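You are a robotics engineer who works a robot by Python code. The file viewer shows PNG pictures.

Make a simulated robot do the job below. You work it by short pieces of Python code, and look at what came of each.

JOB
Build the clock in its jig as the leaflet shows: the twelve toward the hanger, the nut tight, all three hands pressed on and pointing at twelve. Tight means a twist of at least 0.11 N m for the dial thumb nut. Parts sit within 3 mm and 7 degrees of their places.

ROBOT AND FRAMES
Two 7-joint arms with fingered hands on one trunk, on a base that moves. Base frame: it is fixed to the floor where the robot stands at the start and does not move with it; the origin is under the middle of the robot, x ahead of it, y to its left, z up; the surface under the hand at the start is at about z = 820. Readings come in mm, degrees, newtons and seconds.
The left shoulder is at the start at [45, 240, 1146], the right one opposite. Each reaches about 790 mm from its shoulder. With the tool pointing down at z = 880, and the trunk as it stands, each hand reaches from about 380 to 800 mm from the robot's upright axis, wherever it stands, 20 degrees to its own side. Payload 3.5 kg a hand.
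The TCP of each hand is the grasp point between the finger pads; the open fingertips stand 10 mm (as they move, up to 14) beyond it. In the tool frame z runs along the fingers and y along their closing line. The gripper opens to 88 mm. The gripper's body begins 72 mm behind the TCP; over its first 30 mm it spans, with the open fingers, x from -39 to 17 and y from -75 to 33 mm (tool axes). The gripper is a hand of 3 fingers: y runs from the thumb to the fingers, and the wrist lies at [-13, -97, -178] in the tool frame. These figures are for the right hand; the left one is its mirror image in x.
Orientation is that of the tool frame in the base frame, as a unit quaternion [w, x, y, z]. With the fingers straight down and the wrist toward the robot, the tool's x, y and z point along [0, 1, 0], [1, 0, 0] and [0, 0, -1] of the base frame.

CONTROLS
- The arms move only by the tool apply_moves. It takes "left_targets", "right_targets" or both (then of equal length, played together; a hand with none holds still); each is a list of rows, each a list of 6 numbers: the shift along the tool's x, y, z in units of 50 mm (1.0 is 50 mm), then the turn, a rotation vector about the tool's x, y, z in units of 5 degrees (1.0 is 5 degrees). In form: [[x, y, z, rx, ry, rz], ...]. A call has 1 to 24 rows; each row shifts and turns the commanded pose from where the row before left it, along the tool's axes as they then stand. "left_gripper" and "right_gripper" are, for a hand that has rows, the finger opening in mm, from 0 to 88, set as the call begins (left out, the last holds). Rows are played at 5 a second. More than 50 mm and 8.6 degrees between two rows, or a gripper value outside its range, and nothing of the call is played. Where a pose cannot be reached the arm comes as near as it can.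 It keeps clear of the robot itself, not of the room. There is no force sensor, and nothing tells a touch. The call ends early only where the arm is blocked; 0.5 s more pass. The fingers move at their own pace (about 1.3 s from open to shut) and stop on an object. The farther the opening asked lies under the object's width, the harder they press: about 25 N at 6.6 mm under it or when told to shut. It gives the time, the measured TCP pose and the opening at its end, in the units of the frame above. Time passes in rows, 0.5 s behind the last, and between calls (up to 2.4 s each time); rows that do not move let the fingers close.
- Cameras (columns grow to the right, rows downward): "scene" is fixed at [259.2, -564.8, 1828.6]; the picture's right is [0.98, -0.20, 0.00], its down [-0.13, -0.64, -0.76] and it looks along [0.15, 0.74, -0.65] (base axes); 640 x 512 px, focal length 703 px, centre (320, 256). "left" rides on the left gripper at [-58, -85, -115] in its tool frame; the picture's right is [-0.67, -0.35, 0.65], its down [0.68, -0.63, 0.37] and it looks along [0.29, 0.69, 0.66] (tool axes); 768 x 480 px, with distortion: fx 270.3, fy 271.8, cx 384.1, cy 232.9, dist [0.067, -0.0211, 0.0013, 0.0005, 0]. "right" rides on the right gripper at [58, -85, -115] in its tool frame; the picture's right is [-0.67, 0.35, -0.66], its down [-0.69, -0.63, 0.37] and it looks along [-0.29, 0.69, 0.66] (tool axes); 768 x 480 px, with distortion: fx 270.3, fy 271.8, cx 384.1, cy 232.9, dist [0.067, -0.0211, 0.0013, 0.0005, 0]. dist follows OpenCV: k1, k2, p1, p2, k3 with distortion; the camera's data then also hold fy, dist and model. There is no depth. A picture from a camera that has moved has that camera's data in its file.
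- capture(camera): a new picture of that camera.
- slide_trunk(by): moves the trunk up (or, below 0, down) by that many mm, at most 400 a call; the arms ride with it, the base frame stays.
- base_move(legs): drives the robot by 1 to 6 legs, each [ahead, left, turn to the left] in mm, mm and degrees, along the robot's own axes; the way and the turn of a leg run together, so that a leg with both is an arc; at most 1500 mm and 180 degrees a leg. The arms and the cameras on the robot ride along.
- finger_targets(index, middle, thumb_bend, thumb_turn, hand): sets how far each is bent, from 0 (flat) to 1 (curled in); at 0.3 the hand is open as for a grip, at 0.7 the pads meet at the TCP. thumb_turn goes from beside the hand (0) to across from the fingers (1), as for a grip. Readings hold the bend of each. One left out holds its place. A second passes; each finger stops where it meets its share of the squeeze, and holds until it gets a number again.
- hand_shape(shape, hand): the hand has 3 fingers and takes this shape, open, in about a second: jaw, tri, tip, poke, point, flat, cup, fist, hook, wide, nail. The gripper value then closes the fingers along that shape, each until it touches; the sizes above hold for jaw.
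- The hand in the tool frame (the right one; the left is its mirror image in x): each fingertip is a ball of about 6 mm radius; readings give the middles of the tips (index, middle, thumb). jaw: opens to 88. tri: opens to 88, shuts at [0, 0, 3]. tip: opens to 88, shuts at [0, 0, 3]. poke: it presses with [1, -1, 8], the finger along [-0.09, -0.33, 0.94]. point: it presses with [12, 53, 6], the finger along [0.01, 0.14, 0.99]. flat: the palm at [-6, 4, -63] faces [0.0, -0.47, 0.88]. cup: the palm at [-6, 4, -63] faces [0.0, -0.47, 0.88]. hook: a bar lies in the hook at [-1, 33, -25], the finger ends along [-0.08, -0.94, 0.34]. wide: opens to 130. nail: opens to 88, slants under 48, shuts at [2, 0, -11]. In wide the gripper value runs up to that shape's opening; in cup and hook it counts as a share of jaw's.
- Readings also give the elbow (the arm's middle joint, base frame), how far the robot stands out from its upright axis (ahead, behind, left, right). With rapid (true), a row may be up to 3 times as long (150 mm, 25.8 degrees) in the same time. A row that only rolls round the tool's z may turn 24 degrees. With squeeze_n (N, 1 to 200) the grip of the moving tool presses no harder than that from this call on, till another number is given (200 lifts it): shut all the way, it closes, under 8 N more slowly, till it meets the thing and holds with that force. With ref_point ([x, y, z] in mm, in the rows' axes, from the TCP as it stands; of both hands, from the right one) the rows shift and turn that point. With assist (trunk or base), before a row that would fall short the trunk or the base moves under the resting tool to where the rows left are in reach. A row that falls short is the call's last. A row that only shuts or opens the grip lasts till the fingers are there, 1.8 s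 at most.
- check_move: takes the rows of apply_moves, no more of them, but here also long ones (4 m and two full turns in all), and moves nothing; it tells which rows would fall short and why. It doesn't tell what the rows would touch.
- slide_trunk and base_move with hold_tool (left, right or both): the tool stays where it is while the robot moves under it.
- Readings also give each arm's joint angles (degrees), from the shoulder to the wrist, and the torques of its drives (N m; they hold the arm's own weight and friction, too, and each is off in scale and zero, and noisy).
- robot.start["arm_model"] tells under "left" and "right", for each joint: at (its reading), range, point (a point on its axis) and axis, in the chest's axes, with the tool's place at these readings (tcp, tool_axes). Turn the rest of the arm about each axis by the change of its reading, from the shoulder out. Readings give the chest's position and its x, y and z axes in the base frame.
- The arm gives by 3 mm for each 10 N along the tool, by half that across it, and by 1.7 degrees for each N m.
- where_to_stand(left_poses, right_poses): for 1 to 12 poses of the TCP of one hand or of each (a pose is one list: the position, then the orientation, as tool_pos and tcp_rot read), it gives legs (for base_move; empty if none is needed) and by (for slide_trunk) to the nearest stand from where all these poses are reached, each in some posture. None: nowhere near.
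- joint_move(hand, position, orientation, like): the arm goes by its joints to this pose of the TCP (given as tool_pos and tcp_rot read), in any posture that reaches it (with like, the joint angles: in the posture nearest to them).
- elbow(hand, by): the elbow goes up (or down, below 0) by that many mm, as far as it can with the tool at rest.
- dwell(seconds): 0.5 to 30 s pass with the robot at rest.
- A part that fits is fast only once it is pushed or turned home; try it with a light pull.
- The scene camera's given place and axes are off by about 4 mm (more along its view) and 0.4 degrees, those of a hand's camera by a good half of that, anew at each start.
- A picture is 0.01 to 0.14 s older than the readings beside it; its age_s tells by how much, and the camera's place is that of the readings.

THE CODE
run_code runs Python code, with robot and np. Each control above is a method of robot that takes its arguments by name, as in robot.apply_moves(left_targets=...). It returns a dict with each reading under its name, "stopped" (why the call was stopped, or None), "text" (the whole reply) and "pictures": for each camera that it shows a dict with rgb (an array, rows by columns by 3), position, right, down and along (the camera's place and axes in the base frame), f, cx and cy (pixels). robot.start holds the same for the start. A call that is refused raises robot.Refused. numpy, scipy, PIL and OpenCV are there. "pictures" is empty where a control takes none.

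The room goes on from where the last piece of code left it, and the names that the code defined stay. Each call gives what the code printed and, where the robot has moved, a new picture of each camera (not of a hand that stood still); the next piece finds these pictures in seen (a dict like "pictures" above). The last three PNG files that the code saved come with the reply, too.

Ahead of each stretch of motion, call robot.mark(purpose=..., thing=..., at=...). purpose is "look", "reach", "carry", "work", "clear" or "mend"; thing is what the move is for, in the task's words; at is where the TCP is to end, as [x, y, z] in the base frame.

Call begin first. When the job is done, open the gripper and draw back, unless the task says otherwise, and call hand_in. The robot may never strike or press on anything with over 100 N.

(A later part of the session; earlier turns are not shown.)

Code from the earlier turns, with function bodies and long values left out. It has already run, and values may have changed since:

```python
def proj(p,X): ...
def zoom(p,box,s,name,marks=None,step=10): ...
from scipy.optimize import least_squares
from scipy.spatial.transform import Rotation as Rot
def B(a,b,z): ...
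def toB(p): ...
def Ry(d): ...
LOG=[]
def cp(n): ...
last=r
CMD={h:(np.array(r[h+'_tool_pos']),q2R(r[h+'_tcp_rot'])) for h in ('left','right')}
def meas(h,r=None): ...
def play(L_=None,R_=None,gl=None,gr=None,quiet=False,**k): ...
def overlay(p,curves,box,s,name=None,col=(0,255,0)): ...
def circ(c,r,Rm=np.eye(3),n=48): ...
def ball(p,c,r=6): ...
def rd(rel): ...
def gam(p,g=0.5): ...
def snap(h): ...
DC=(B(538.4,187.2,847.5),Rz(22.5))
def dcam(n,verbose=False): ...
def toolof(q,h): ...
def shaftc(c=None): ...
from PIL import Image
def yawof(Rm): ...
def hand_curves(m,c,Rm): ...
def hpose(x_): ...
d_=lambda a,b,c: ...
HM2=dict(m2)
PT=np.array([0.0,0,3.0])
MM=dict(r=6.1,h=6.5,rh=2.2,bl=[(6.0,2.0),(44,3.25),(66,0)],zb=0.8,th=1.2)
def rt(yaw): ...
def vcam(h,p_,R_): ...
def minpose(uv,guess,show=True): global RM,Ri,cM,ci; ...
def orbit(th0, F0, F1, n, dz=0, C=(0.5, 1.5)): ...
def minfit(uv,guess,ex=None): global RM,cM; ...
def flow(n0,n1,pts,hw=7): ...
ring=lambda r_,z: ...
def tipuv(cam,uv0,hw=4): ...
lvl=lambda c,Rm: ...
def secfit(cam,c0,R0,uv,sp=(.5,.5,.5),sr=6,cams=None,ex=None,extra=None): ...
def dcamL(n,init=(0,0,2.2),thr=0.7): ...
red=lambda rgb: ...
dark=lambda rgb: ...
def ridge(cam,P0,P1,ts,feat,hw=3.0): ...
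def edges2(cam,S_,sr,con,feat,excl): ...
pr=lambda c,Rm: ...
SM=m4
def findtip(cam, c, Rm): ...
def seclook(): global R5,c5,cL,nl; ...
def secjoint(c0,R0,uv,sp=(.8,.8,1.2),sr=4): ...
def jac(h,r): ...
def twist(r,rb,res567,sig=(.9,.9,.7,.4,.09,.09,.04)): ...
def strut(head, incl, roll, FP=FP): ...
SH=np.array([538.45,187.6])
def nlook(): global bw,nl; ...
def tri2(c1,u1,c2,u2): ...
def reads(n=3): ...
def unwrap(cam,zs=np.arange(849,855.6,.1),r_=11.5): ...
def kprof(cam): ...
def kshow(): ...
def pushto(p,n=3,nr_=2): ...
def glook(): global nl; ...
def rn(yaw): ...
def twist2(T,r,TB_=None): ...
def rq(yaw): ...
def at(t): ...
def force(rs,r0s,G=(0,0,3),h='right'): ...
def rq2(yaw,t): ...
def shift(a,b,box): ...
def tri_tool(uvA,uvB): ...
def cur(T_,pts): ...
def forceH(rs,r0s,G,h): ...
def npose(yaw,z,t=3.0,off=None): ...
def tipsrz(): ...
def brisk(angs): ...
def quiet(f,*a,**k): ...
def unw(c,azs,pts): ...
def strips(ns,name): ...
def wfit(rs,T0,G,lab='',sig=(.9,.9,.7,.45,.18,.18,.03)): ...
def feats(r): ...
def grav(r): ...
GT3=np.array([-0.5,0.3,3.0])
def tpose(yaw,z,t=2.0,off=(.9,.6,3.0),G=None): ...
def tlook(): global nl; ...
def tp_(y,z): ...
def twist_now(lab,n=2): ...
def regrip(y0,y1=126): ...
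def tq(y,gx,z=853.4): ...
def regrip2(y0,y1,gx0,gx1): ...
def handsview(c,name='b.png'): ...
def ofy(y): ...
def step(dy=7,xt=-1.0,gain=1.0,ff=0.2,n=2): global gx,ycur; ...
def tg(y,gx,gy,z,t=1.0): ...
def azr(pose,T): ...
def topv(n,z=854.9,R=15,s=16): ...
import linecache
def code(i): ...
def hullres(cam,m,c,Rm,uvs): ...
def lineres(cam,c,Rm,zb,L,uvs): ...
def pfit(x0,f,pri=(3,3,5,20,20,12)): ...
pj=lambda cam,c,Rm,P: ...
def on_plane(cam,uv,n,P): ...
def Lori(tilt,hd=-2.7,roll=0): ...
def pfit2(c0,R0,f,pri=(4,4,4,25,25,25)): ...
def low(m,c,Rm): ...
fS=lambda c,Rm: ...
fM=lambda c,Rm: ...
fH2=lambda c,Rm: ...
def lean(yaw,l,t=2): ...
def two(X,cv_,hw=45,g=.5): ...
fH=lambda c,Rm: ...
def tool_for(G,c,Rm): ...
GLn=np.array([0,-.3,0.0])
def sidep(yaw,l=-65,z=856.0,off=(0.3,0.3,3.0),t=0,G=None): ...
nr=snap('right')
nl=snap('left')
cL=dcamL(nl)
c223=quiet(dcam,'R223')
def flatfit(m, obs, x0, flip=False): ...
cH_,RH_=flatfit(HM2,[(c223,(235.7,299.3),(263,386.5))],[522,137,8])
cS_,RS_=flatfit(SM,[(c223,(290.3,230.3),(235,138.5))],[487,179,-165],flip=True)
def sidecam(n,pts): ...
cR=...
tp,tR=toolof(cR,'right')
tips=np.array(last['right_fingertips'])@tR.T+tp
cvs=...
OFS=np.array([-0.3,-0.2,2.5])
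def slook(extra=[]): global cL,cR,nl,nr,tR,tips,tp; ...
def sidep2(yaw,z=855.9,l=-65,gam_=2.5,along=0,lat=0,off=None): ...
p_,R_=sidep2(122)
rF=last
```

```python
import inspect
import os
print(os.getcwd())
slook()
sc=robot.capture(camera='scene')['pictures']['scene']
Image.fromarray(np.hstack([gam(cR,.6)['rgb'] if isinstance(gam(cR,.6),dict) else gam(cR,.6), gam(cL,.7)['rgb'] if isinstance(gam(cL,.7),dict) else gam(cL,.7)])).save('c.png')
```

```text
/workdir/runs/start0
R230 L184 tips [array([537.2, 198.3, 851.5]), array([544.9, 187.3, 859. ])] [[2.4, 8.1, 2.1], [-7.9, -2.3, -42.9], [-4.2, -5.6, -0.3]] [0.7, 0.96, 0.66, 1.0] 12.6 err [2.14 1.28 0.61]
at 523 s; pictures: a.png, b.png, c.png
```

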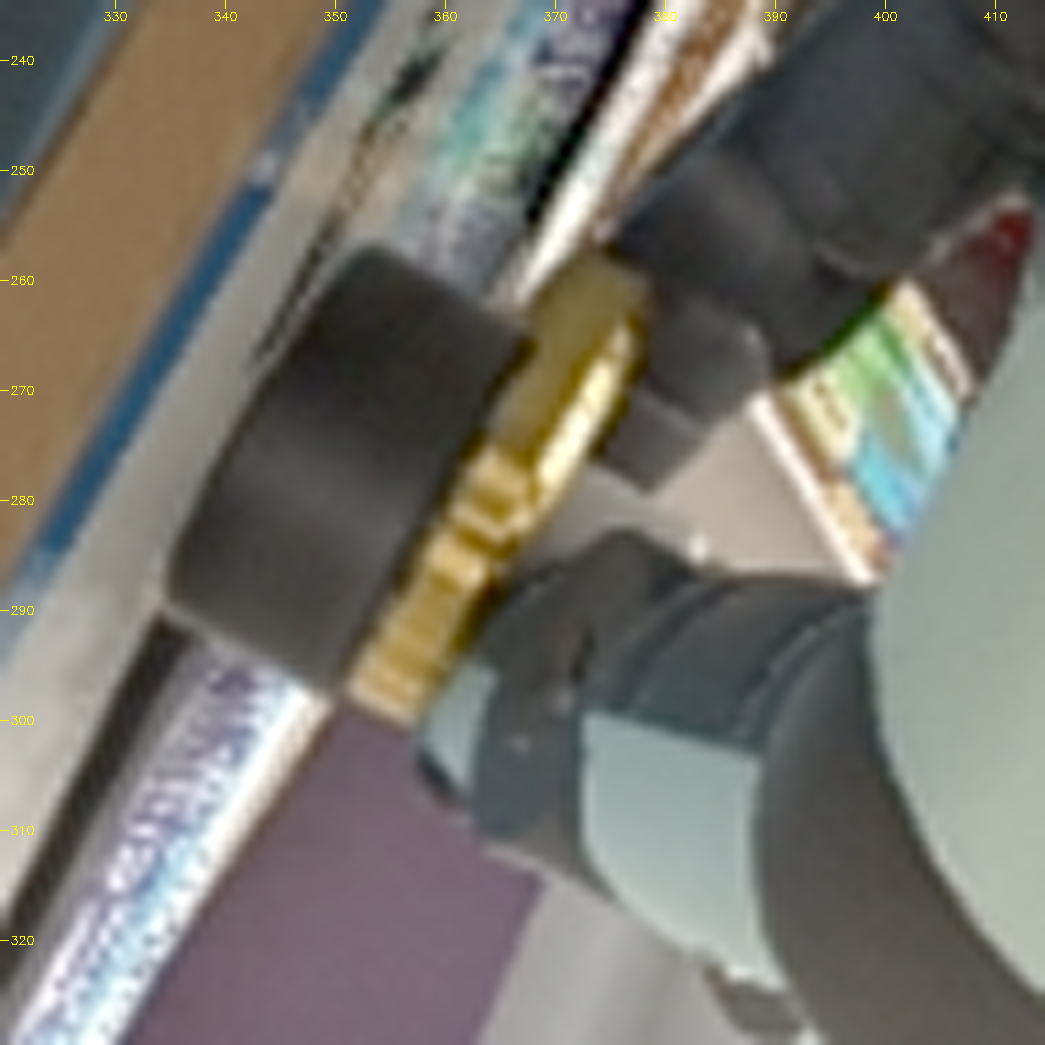

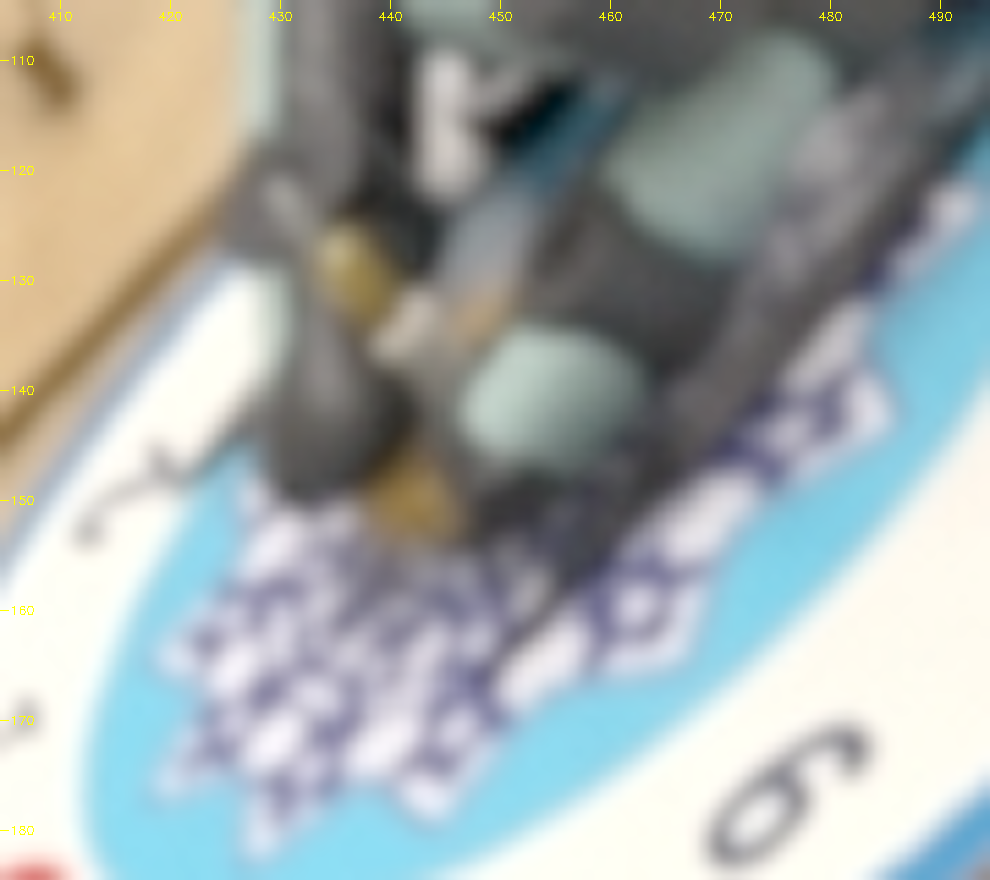

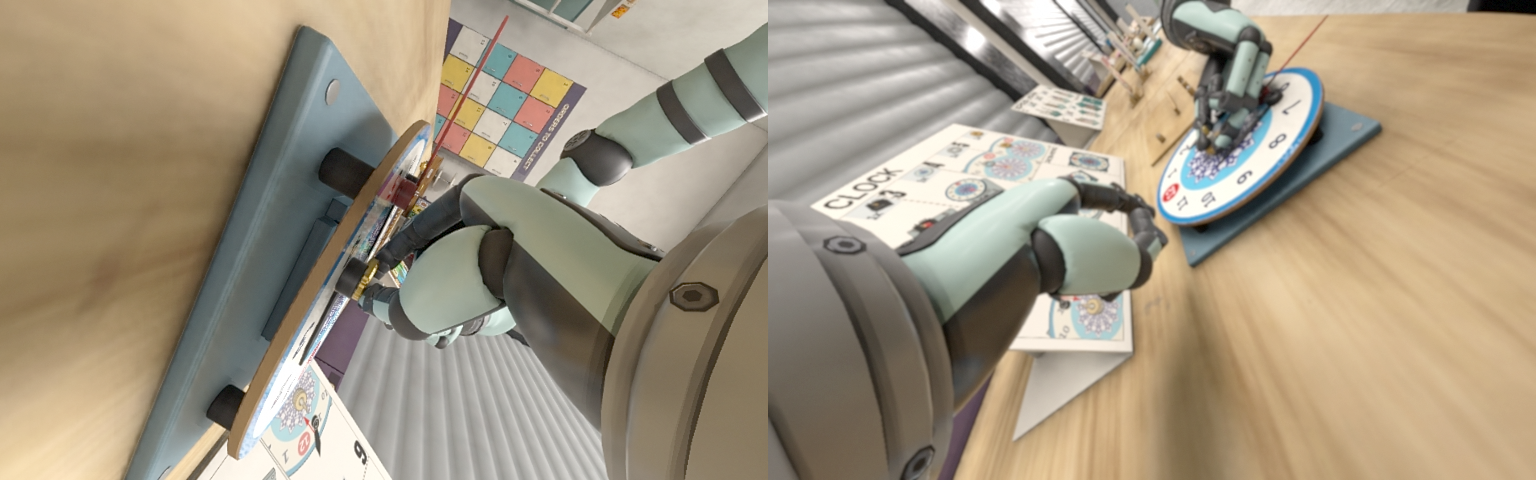

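```python
robot.mark(purpose='mend',thing='dial thumb nut',at=list(CMD['right'][0]))
play(R_=[CMD['right']]*3,gr=32)
slook()
print(GLn,OFS,PT,GT3)
Image.fromarray(np.hstack([gam(cR,.6)['rgb'],gam(cL,.7)['rgb']])).save('c.png')
_=dcamL(nl)
```

```text
t 524.6 chest [24.9, 127.2, 1149.0]
right [427.1 376.5 857.4] B [537.7  187.21 857.4 ] err [ 0.3  -0.81 -0.59] rot err [ 0.23  0.12 -0.08] w 33.6 
   q [56.3, 36.0, -69.3, 102.2, 48.1, -19.0, -57.0] el [419.3, -90.6, 988.8] tips [[0.0, 22.2, 2.9], [-6.4, -3.0, -39.7], [-0.1, -22.5, 1.6]]
R231 L185 tips [array([528.8, 208.6, 853. ]), array([551.5, 170.1, 855.4])] [[0.0, 22.2, 2.9], [-6.4, -3.0, -39.7], [-0.1, -22.5, 1.6]] [0.55, 0.93, 0.54, 1.0] 33.6 err [-0.03 -0.86 -0.59]
[ 0.  -0.3  0. ] [-0.3 -0.2  2.5] [0. 0. 3.] [-0.5  0.3  3. ]
L185 dial at [537.93 184.98 849.29] [ 0.02 -0.12  0.44] n 11 rms 0.16
at 525 s; pictures: scene, right, a.png, b.png, c.png
```

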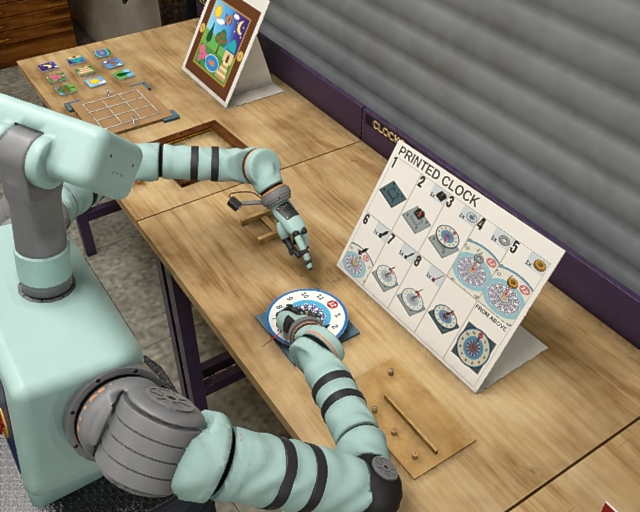

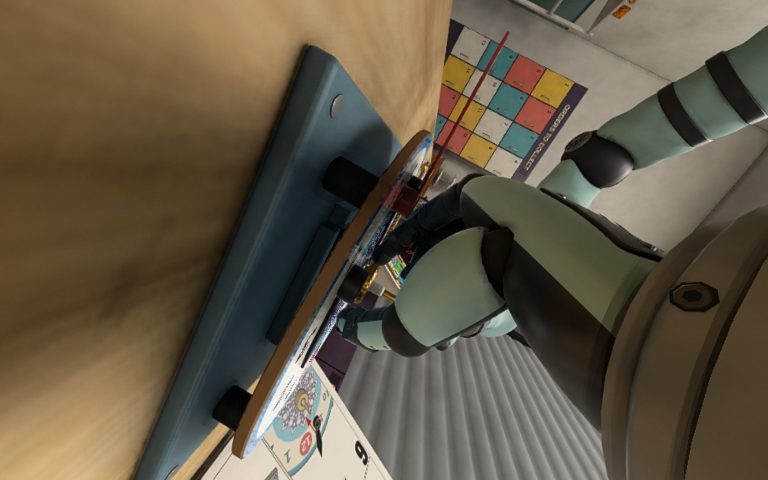

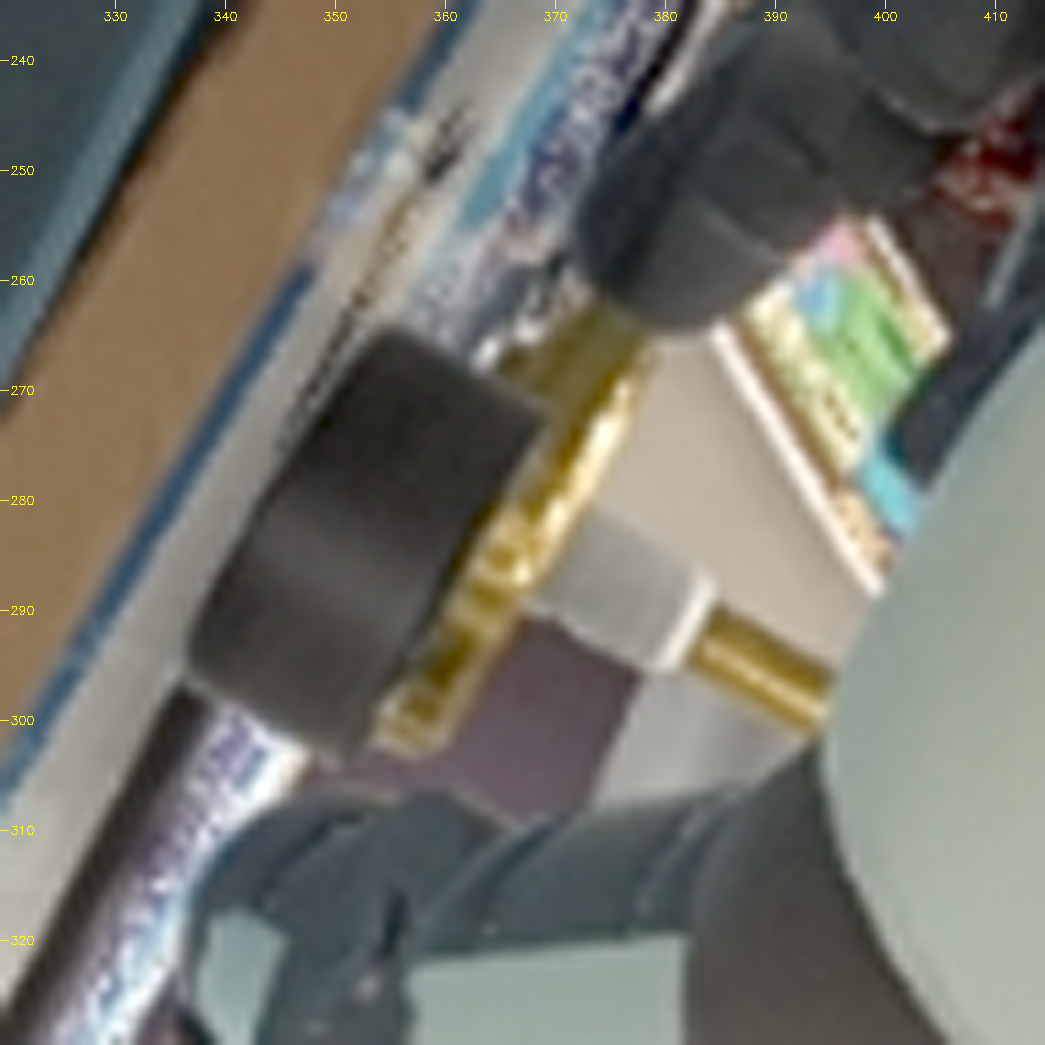

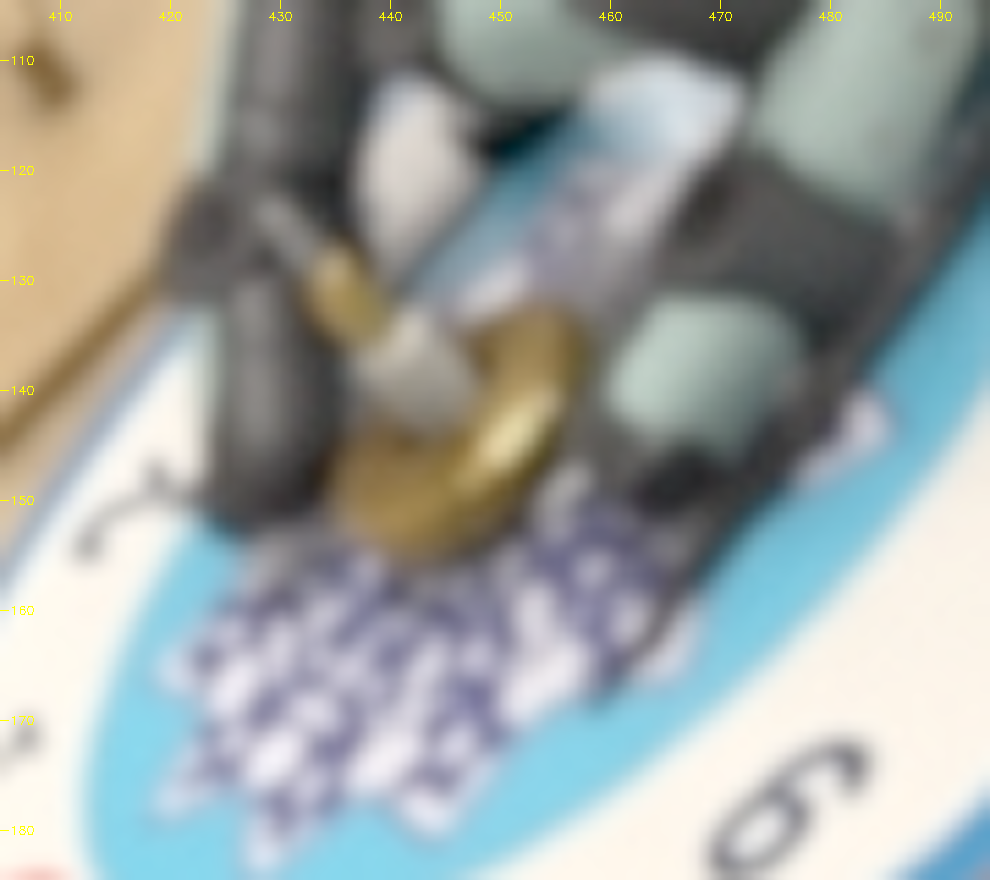

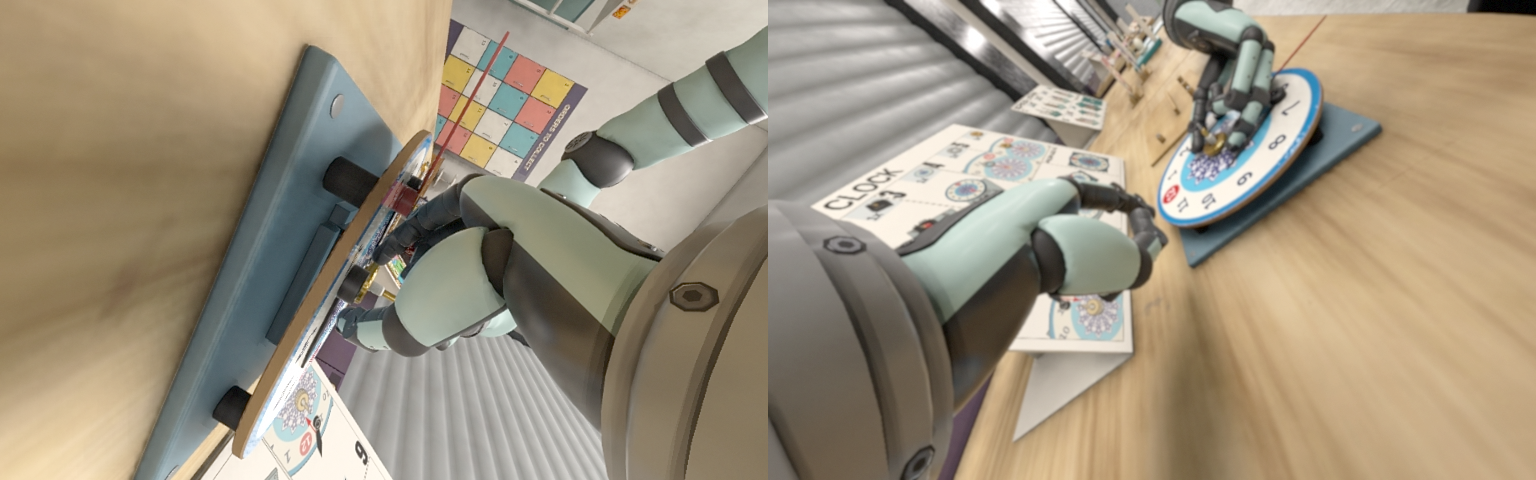

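```python
ims=[]
for n,r in (('R230',LOG[-2]),('R231',LOG[-1])):
    p=cp(n);tp_,tR_=toolof(p,'right');T=np.array(r['right_fingertips'])@tR_.T+tp_
    print(n,r['t'],r['right_fingertips'],toB(tp_),[toB(t) for t in T],r['right_joint torques'])
    cs=[ball(p,T[k],6) for k in (0,2)]
    ims.append(overlay(gam(p,.5),cs,(325,230,410,335),9))
Image.fromarray(np.hstack(ims)).save('a.png')
ims=[]
for n,r,nn in (('L184',LOG[-2],'R230'),('L185',LOG[-1],'R231')):
    p=quiet(dcamL,n);q=dict(cp(nn));q['position']=q['position']+d_(0.6,1.2,-1.7);tp_,tR_=toolof(q,'right');T=np.array(r['right_fingertips'])@tR_.T+tp_
    cs=[ball(p,T[k],6) for k in (0,2)]+[circ(B(*SH,854.9),11),circ(B(*SH,849.5),11)]
    ims.append(overlay(gam(p,.55),cs,(410,105,490,175),10))
Image.fromarray(np.hstack(ims)).save('b.png')
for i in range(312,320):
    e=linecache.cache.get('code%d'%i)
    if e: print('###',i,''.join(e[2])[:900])
```

```text
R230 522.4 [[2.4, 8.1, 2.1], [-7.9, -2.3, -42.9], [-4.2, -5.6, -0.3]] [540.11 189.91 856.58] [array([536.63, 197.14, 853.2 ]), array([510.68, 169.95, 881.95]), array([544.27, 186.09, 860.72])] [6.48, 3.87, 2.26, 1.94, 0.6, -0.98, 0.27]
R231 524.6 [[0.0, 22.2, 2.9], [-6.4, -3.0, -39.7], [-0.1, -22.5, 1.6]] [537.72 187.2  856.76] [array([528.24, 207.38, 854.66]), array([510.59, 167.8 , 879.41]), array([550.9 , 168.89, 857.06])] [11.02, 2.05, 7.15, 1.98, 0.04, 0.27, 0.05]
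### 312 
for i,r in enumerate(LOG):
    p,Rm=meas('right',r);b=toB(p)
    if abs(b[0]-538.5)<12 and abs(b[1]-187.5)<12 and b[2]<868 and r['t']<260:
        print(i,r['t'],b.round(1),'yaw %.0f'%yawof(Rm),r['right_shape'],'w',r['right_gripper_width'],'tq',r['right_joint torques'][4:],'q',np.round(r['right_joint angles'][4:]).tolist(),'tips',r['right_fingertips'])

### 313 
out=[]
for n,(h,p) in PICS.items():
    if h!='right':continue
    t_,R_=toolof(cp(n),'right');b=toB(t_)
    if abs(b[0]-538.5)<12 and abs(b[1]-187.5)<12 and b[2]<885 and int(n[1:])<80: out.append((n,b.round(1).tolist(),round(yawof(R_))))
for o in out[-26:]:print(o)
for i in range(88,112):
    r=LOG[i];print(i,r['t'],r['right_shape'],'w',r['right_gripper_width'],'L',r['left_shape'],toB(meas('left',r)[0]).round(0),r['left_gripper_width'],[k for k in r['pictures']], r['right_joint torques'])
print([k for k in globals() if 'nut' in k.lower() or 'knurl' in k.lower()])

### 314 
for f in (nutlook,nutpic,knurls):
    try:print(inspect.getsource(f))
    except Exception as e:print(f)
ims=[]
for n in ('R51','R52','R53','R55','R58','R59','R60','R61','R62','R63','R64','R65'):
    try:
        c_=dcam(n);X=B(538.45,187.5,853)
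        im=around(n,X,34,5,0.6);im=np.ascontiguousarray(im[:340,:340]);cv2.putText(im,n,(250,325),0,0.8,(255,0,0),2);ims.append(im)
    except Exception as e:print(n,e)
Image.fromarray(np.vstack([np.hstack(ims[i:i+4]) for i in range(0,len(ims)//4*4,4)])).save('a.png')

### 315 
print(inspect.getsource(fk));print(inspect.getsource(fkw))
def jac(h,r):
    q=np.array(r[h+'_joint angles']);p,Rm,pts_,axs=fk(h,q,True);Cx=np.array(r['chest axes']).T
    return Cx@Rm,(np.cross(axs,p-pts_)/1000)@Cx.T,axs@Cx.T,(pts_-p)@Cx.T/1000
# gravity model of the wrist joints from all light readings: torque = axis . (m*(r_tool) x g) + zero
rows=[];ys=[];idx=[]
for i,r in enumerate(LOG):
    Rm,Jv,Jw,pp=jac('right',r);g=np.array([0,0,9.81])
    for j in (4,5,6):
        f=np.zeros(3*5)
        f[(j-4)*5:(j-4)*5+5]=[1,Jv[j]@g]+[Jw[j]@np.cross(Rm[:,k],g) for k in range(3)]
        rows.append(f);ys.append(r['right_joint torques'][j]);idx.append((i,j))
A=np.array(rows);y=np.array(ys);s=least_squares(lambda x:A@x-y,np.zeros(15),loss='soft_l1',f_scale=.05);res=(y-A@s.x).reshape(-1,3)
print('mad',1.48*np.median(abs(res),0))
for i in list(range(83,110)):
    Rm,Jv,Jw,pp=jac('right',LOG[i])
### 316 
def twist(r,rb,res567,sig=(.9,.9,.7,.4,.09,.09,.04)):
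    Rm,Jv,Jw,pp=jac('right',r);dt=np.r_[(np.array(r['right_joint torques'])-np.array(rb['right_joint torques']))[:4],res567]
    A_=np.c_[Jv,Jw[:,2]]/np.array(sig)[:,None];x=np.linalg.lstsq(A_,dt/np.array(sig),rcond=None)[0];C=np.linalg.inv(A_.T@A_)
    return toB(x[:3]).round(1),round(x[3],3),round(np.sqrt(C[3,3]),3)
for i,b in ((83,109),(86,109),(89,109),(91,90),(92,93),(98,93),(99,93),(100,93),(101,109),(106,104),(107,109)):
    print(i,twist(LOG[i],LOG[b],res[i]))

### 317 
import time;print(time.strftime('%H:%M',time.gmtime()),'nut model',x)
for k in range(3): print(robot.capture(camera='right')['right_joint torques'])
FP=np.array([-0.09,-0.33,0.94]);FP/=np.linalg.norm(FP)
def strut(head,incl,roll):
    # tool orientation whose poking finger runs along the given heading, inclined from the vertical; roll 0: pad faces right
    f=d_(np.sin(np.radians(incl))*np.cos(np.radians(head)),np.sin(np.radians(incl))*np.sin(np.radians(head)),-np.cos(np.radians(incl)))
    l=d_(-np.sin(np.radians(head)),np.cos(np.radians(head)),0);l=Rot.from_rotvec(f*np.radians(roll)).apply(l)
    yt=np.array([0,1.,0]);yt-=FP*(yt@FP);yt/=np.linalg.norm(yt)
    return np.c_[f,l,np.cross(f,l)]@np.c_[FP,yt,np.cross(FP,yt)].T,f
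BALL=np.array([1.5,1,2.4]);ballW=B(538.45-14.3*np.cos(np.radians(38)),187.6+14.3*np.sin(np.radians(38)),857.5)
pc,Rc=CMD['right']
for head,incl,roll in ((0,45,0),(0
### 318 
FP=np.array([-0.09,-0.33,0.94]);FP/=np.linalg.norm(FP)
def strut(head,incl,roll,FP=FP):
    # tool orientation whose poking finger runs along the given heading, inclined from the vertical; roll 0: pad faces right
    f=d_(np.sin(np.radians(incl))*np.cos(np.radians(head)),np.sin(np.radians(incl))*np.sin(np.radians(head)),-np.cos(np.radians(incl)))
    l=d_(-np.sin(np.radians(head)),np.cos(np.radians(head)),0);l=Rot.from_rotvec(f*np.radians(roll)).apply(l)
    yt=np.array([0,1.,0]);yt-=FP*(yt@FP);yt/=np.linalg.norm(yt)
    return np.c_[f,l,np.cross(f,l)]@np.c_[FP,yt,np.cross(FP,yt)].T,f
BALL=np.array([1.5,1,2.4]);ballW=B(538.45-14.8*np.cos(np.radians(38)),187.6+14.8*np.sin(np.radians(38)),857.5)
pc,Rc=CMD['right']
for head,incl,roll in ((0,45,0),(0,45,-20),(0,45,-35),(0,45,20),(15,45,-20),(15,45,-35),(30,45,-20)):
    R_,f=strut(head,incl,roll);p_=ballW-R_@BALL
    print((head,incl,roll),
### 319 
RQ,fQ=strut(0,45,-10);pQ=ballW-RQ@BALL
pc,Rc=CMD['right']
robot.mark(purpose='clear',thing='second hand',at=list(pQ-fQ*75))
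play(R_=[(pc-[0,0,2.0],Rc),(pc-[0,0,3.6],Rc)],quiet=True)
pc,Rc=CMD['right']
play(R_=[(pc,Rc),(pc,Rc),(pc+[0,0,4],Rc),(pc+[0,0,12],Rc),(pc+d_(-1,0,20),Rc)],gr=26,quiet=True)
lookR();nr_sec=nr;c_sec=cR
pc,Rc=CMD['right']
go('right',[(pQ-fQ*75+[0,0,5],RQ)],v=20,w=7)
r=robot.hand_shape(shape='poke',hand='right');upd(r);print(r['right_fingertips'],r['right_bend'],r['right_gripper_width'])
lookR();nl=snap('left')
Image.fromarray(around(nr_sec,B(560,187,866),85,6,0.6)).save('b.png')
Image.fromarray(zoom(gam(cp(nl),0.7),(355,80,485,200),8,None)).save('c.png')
at 525 s; pictures: a.png, b.png
```

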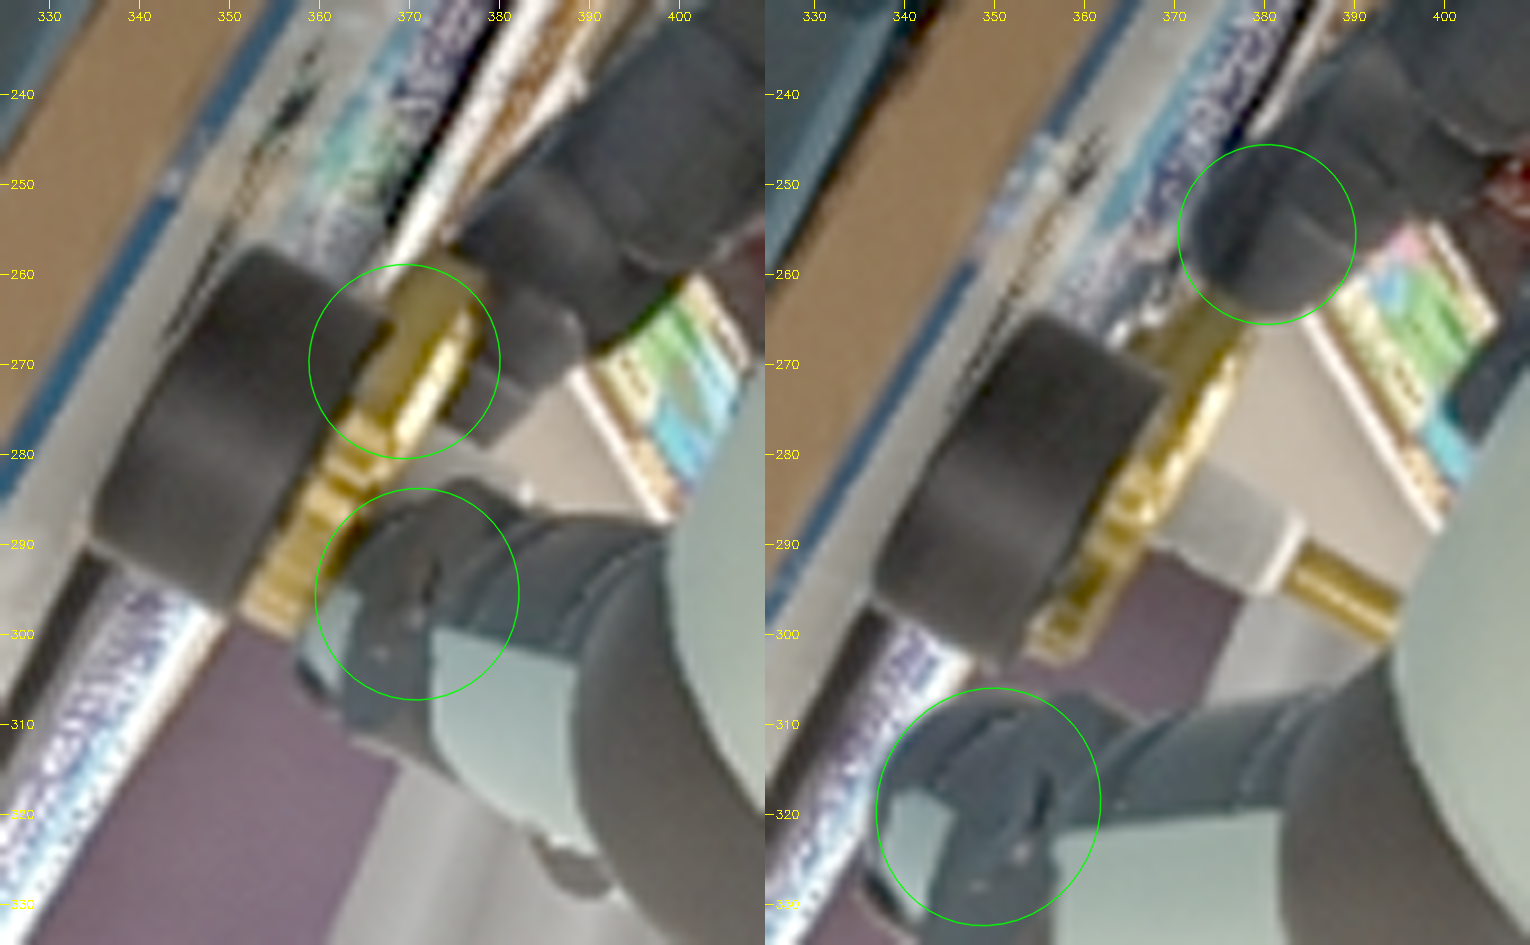

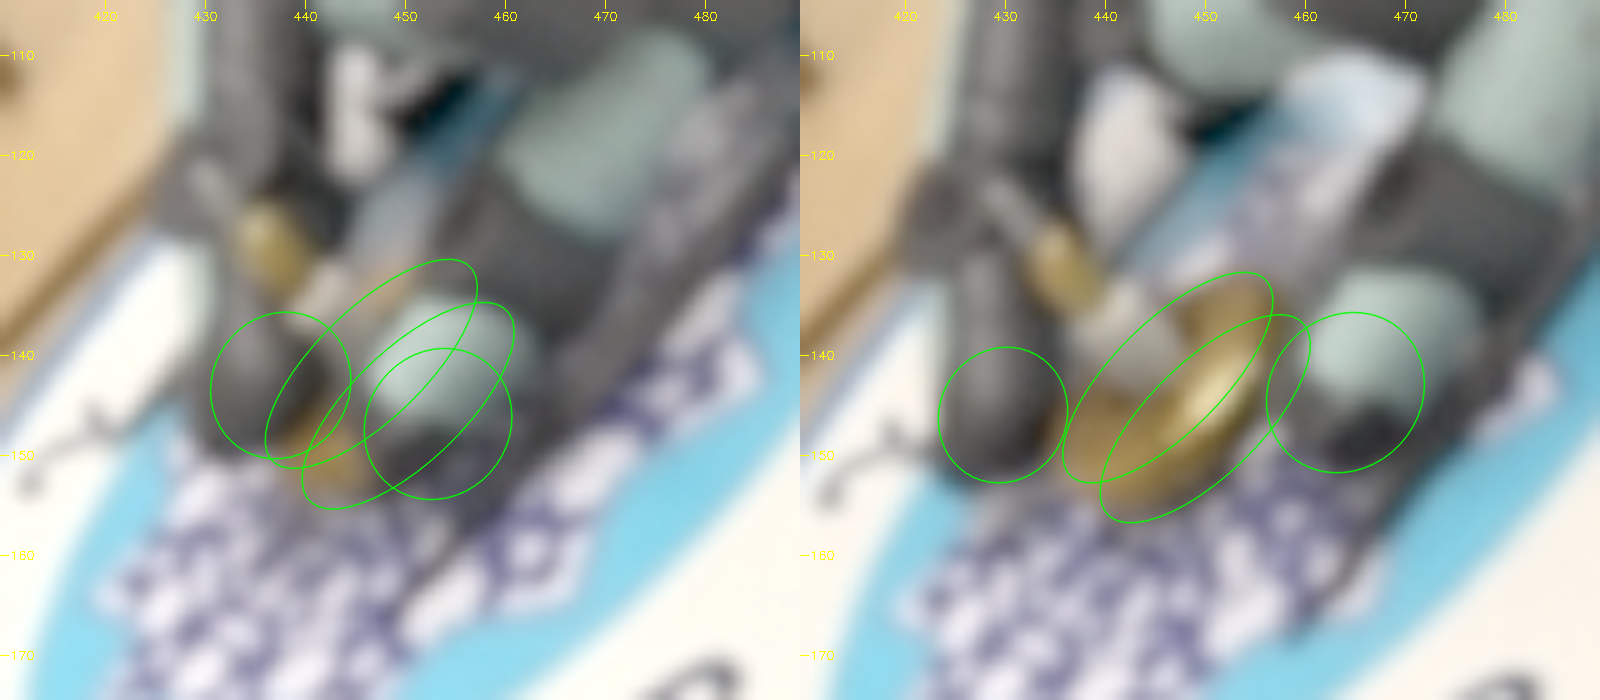

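```python
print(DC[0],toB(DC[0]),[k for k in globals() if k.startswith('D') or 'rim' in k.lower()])
p=cp('R231')
cs=[circ(DC[0],r_) for r_ in (76,78,80)]
a=overlay(gam(p,.55),[circ(DC[0]+[0,0,dz],78) for dz in (0,-5)],(405,115,450,165),12)
b=overlay(gam(p,.55),[circ(DC[0]+[0,0,dz],78) for dz in (0,-5)],(220,420,265,470),12)
Image.fromarray(np.hstack([a,b])).save('a.png')
c=quiet(dcam,'R226')
Image.fromarray(overlay(gam(c,.7),[circ(DC[0],78)],(200,100,600,480),3)).save('b.png')
print(toB(p['position']))
```

```text
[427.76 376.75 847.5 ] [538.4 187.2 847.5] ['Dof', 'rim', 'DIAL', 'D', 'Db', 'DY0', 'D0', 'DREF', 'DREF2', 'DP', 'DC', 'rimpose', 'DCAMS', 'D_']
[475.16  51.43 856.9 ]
at 525 s; pictures: a.png, b.png
```

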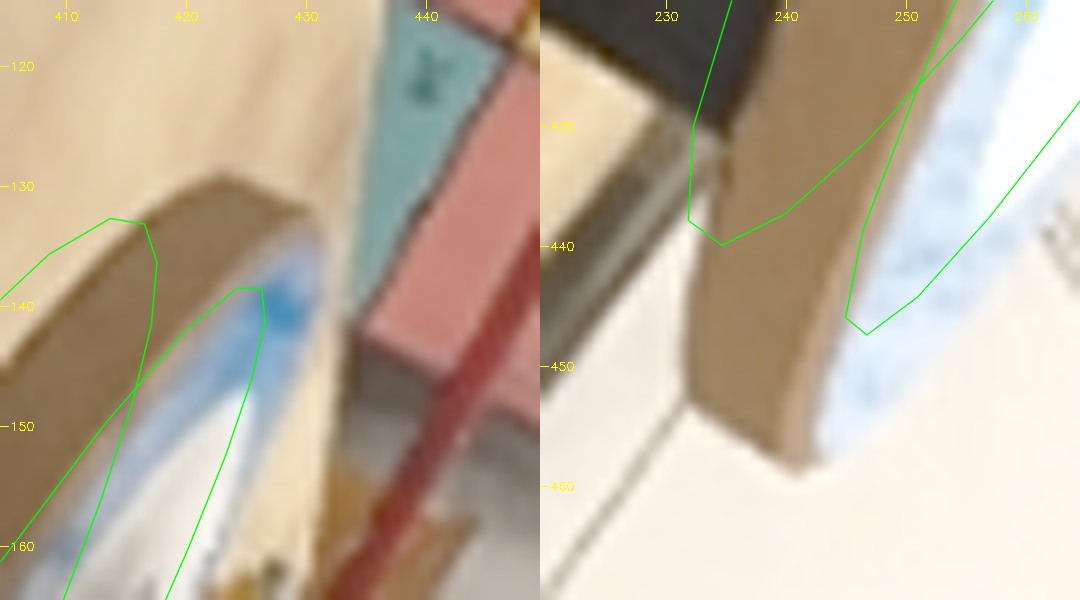

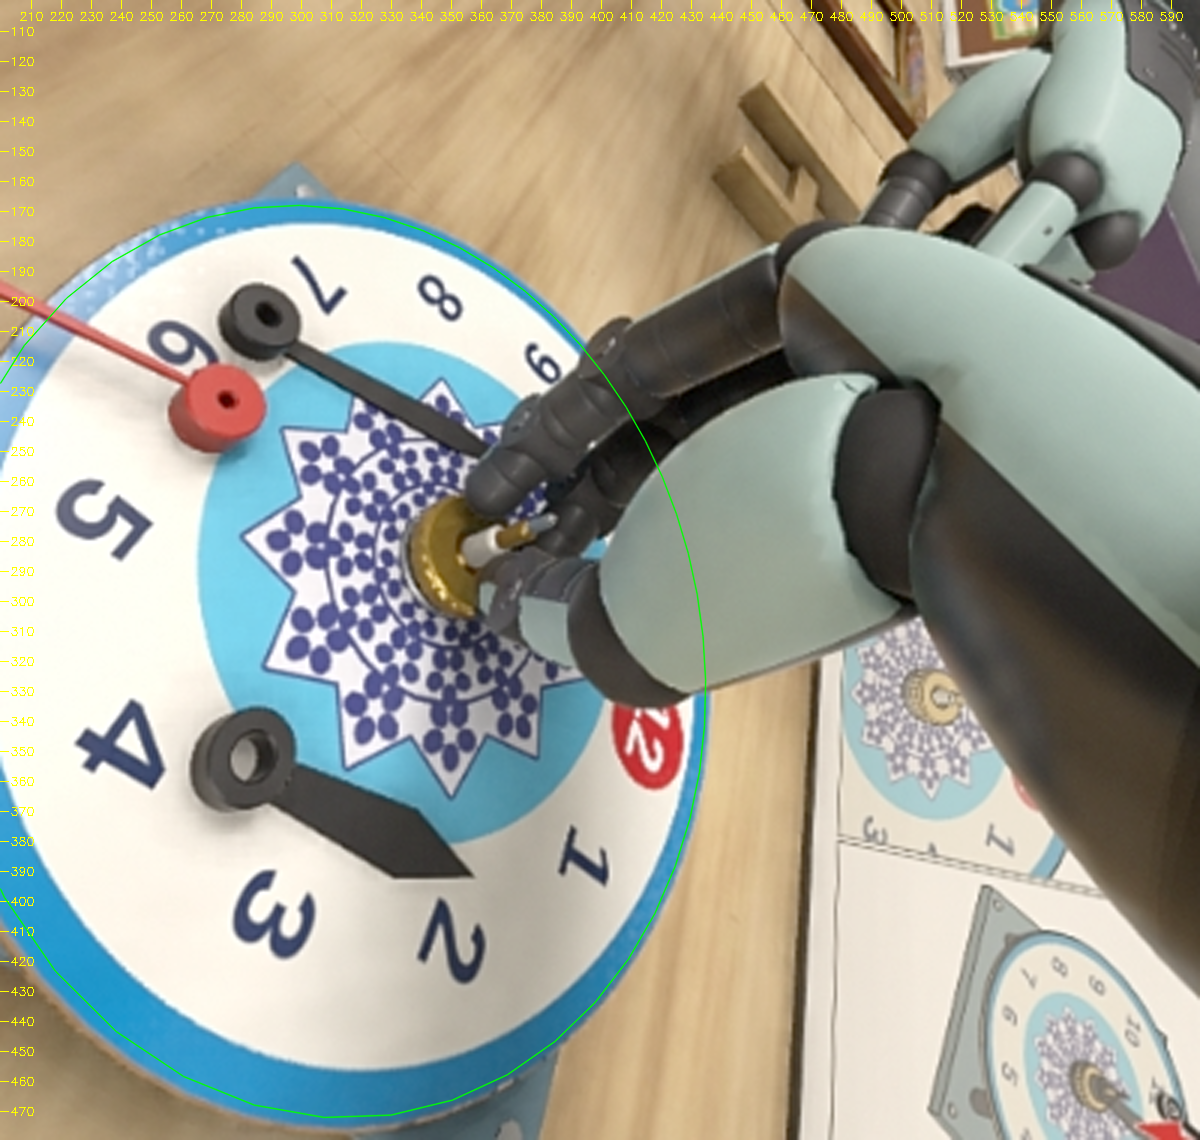

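```python
c=quiet(dcam,'R226')
from scipy.ndimage import map_coordinates
def radprof(c,az,z=847.5,rr=np.arange(72,86,.1)):
    P_=np.array([DC[0]+d_(r*np.cos(np.radians(az)),r*np.sin(np.radians(az)),z-847.5) for r in rr]);uv=proj(c,P_)
    if uv.min()<1 or uv[:,1].max()>478:return None
    im=c['rgb'].astype(float);v=map_coordinates(im[...,2]-im[...,0],[uv[:,1],uv[:,0]],order=1);g=-np.gradient(np.convolve(v,np.ones(5)/5,'same'));g[:40]=0;g[-6:]=0
    return rr[g.argmax()]
print([(az,None if radprof(c,az) is None else round(radprof(c,az),1)) for az in range(-180,180,15)])
p=cp('R231')
def silh(p,R_,z):
    P_=np.array([DC[0]+d_(R_*np.cos(a),R_*np.sin(a),z-847.5) for a in np.radians(np.arange(0,360,.5))]);uv=proj(p,P_);t=uv@np.array([.5,-.866]);return uv[t.argmax()],uv[t.argmin()]
obs=np.array([[430.3,132.3],[241.3,459.0],[423,129.3],[232,453]])
for R_ in (80,80.5):
    def res(x):
        q=dict(p);q['position']=p['position']+d_(*x[:3]);a,b=silh(q,R_,847.2);c_,d=silh(q,R_,847.2-x[3])
        return (np.array([a,b,c_,d])-obs).ravel()
    s=least_squares(res,[0,0,0,4.],diff_step=None,x_scale=1,jac='3-point');print(R_,s.x,s.fun.round(1))
print(toB(p['along']))
```

```text
[(-180, np.float64(79.4)), (-165, np.float64(79.4)), (-150, np.float64(79.3)), (-135, np.float64(79.4)), (-120, np.float64(79.2)), (-105, np.float64(79.1)), (-90, None), (-75, None), (-60, None), (-45, np.float64(78.8)), (-30, np.float64(79.1)), (-15, np.float64(79.1)), (0, np.float64(79.4)), (15, np.float64(81.4)), (30, np.float64(80.4)), (45, np.float64(84.3)), (60, np.float64(85.3)), (75, np.float64(76.0)), (90, np.float64(80.1)), (105, np.float64(80.1)), (120, np.float64(79.8)), (135, np.float64(80.1)), (150, np.float64(79.7)), (165, np.float64(79.3))]
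80 [ 0.55  1.27 -1.18  3.5 ] [ 0.3  0.7 -0.3 -0.3  0.4 -0.3 -0.2 -0. ]
80.5 [ 0.16  0.43 -1.13  3.52] [ 0.3  0.7 -0.3 -0.3  0.4 -0.3 -0.2 -0. ]
[ 0.25  0.97 -0.04]
at 525 s; pictures: none, as the robot has not moved
```

```python
p=cp('R230');q=dict(p);q['position']=p['position']+d_(.55,1.27,-1.18)
def fine(R_,z): return np.array([DC[0]+d_(R_*np.cos(a),R_*np.sin(a),z-847.5) for a in np.radians(np.arange(0,361,1))])
a=overlay(gam(q,.55),[fine(80,z) for z in (847.2,843.7)],(405,110,450,160),12)
b=overlay(gam(q,.55),[fine(80,z) for z in (847.2,843.7)],(215,420,260,470),12)
Image.fromarray(np.hstack([a,b])).save('a.png')
ims=[]
for n in ('R230','R231'):
    p=cp(n);q=dict(p);q['position']=p['position']+d_(.55,1.27,-1.18)
    ims.append(overlay(gam(q,.5),[circ(B(*SH,854.9),10.5),circ(B(*SH,850),10.5)]+shaftc(SH),(335,245,405,320),11))
Image.fromarray(np.hstack(ims)).save('b.png')
for i,r in list(enumerate(LOG))[-45:]:
    p_,Rm=meas('right',r);T=np.array(r['right_fingertips'])@Rm.T+p_-d_(.3,-.3,2.5)
    o=[]
    for k in range(3):
        b=toB(T[k]);v=b[:2]-SH;o.append('r%.1f az%.0f z%.1f'%(np.hypot(*v),np.degrees(np.arctan2(v[1],v[0])),b[2]))
    print(i,r['t'],r['right_shape'],r['right_gripper_width'],'yaw %.0f'%yawof(Rm),o,r['right_joint torques'][6])
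```

```text
290 455.5 tri 11.7 yaw 92 ['r14.3 az131 z850.6', 'r14.6 az68 z850.8', 'r14.5 az-83 z852.2'] 0.16
291 456.0 tri 12.0 yaw 92 ['r14.3 az131 z850.6', 'r14.8 az64 z852.8', 'r15.4 az-87 z852.0'] 0.15
292 456.8 tri 8.3 yaw 85 ['r15.3 az125 z854.8', 'r14.9 az69 z854.5', 'r16.4 az146 z859.2'] -0.22
293 457.3 tri 9.1 yaw 85 ['r14.8 az125 z854.0', 'r15.7 az68 z852.9', 'r14.3 az148 z858.4'] -0.3
294 459.0 tri 7.5 yaw 92 ['r22.7 az147 z865.8', 'r12.5 az106 z865.6', 'r13.1 az-142 z865.4'] 0.06
295 461.1 tri 27.9 yaw 127 ['r22.4 az145 z855.7', 'r22.0 az106 z853.9', 'r20.5 az-53 z854.0'] 0.1
296 462.8 tri 13.5 yaw 127 ['r12.2 az166 z852.7', 'r13.2 az92 z852.6', 'r16.1 az-51 z853.0'] 0.1
297 463.3 tri 13.3 yaw 127 ['r12.2 az166 z852.7', 'r13.3 az92 z852.6', 'r16.1 az-50 z853.0'] 0.08
298 464.1 tri 13.4 yaw 120 ['r14.3 az159 z853.1', 'r13.7 az94 z852.2', 'r15.4 az-56 z853.7'] 0.16
299 464.9 tri 12.7 yaw 114 ['r13.9 az152 z852.8', 'r13.8 az83 z853.1', 'r14.9 az-55 z853.0'] 0.21
300 465.4 tri 12.8 yaw 114 ['r14.3 az146 z852.9', 'r14.1 az75 z853.4', 'r15.4 az-56 z853.4'] 0.28
301 466.3 tri 13.2 yaw 109 ['r13.6 az147 z853.4', 'r13.1 az74 z854.0', 'r15.7 az-80 z853.7'] 0.18
302 466.8 tri 13.1 yaw 109 ['r15.5 az146 z854.5', 'r12.9 az97 z854.2', 'r16.2 az172 z860.9'] -0.06
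303 468.1 tri 17.0 yaw 109 ['r24.7 az158 z862.5', 'r18.0 az124 z862.8', 'r16.5 az-111 z863.3'] 0.06
304 469.8 tri 29.6 yaw 127 ['r21.0 az141 z852.8', 'r23.6 az104 z852.9', 'r19.8 az-47 z853.0'] 0.04
305 471.0 tri 17.4 yaw 127 ['r13.6 az161 z854.1', 'r12.8 az90 z854.1', 'r15.5 az-54 z853.5'] 0.09
306 472.1 tri 15.9 yaw 105 ['r13.6 az132 z852.8', 'r13.0 az63 z853.3', 'r15.4 az-54 z853.9'] 0.23
307 473.1 tri 15.4 yaw 100 ['r13.8 az137 z852.3', 'r13.2 az56 z853.3', 'r14.8 az-59 z854.7'] 0.38
308 474.2 tri 14.3 yaw 91 ['r11.0 az115 z852.4', 'r11.7 az37 z854.2', 'r14.0 az-69 z853.1'] 0.47
309 474.7 tri 12.4 yaw 91 ['r11.1 az106 z854.4', 'r13.7 az34 z855.4', 'r12.0 az-70 z856.2'] 0.43
310 479.1 tri 1.6 yaw 91 ['r9.9 az108 z860.5', 'r13.0 az-12 z866.8', 'r14.0 az69 z869.7'] -0.28
311 481.1 tri 32.0 yaw 91 ['r25.6 az79 z861.0', 'r31.6 az53 z861.2', 'r22.3 az-54 z861.1'] 0.1
312 483.3 tri 32.0 yaw 124 ['r23.1 az125 z899.4', 'r26.5 az94 z897.2', 'r21.2 az-38 z897.2'] 0.12
313 484.2 tip 78.1 yaw 123 ['r49.3 az116 z899.3', 'r21.5 az28 z935.7', 'r47.9 az-48 z896.7'] 0.11
314 490.7 tip 23.8 yaw 125 ['r17.8 az128 z872.7', 'r14.2 az31 z914.7', 'r18.0 az-58 z874.8'] 0.08
315 491.7 tip 23.8 yaw 125 ['r17.8 az124 z866.4', 'r15.3 az31 z908.4', 'r18.0 az-54 z868.5'] 0.07
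316 493.8 tip 3.4 yaw 125 ['r11.6 az131 z866.6', 'r15.5 az33 z915.1', 'r9.2 az-52 z867.6'] 0.06
317 495.2 tip 3.8 yaw 125 ['r10.2 az132 z885.3', 'r15.5 az28 z933.8', 'r10.2 az-55 z886.2'] 0.08
318 498.0 tip 3.8 yaw 72 ['r43.1 az-108 z852.1', 'r58.7 az-102 z902.2', 'r63.5 az-107 z851.9'] 0.05
319 498.5 tip 3.8 yaw 72 ['r42.9 az-108 z852.0', 'r58.5 az-102 z902.1', 'r63.3 az-107 z851.8'] 0.09
320 501.8 tip 22.8 yaw 102 ['r59.6 az142 z861.3', 'r41.3 az159 z904.3', 'r39.3 az178 z863.1'] 0.04
321 502.7 tip 23.3 yaw 102 ['r58.6 az140 z851.4', 'r39.7 az157 z894.4', 'r37.2 az177 z853.2'] -0.02
322 504.6 tip 1.6 yaw 102 ['r48.9 az155 z852.4', 'r40.7 az157 z901.5', 'r42.4 az165 z852.7'] 0.02
323 507.4 tip 21.7 yaw 127 ['r16.5 az127 z894.6', 'r7.1 az14 z936.8', 'r16.1 az-54 z895.0'] 0.07
324 508.3 tri 78.6 yaw 127 ['r50.9 az134 z896.7', 'r46.0 az117 z895.0', 'r47.5 az-54 z895.9'] 0.1
325 510.5 tri 8.9 yaw 127 ['r12.2 az158 z862.6', 'r12.7 az88 z863.7', 'r12.1 az-56 z864.5'] 0.13
326 512.0 tri 3.1 yaw 127 ['r8.9 az176 z859.8', 'r10.9 az82 z861.3', 'r8.3 az-49 z861.7'] -0.04
327 513.9 tri 5.9 yaw 87 ['r11.6 az127 z859.6', 'r8.9 az26 z862.4', 'r9.3 az-53 z862.9'] -0.03
328 514.4 tri 5.8 yaw 87 ['r11.3 az126 z861.0', 'r8.5 az18 z861.4', 'r9.6 az-54 z862.8'] 0.03
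329 516.0 tri 16.7 yaw 95 ['r14.5 az123 z895.1', 'r15.5 az63 z895.4', 'r15.7 az-83 z895.1'] 0.04
330 516.9 tip 81.5 yaw 95 ['r47.4 az94 z897.1', 'r9.4 az-20 z935.8', 'r49.3 az-83 z895.8'] 0.03
331 520.2 tip 35.0 yaw 122 ['r24.4 az117 z859.1', 'r33.1 az-142 z884.1', 'r24.0 az-51 z858.4'] 0.07
332 521.1 tip 35.0 yaw 122 ['r23.3 az119 z853.8', 'r34.3 az-141 z878.7', 'r24.9 az-53 z853.1'] 0.13
333 522.4 tip 12.6 yaw 122 ['r9.6 az104 z852.7', 'r33.6 az-148 z881.4', 'r5.5 az-19 z860.3'] 0.27
334 524.6 tip 33.6 yaw 122 ['r22.7 az118 z852.8', 'r34.3 az-145 z877.5', 'r22.0 az-57 z855.2'] 0.05
at 525 s; pictures: a.png, b.png
```

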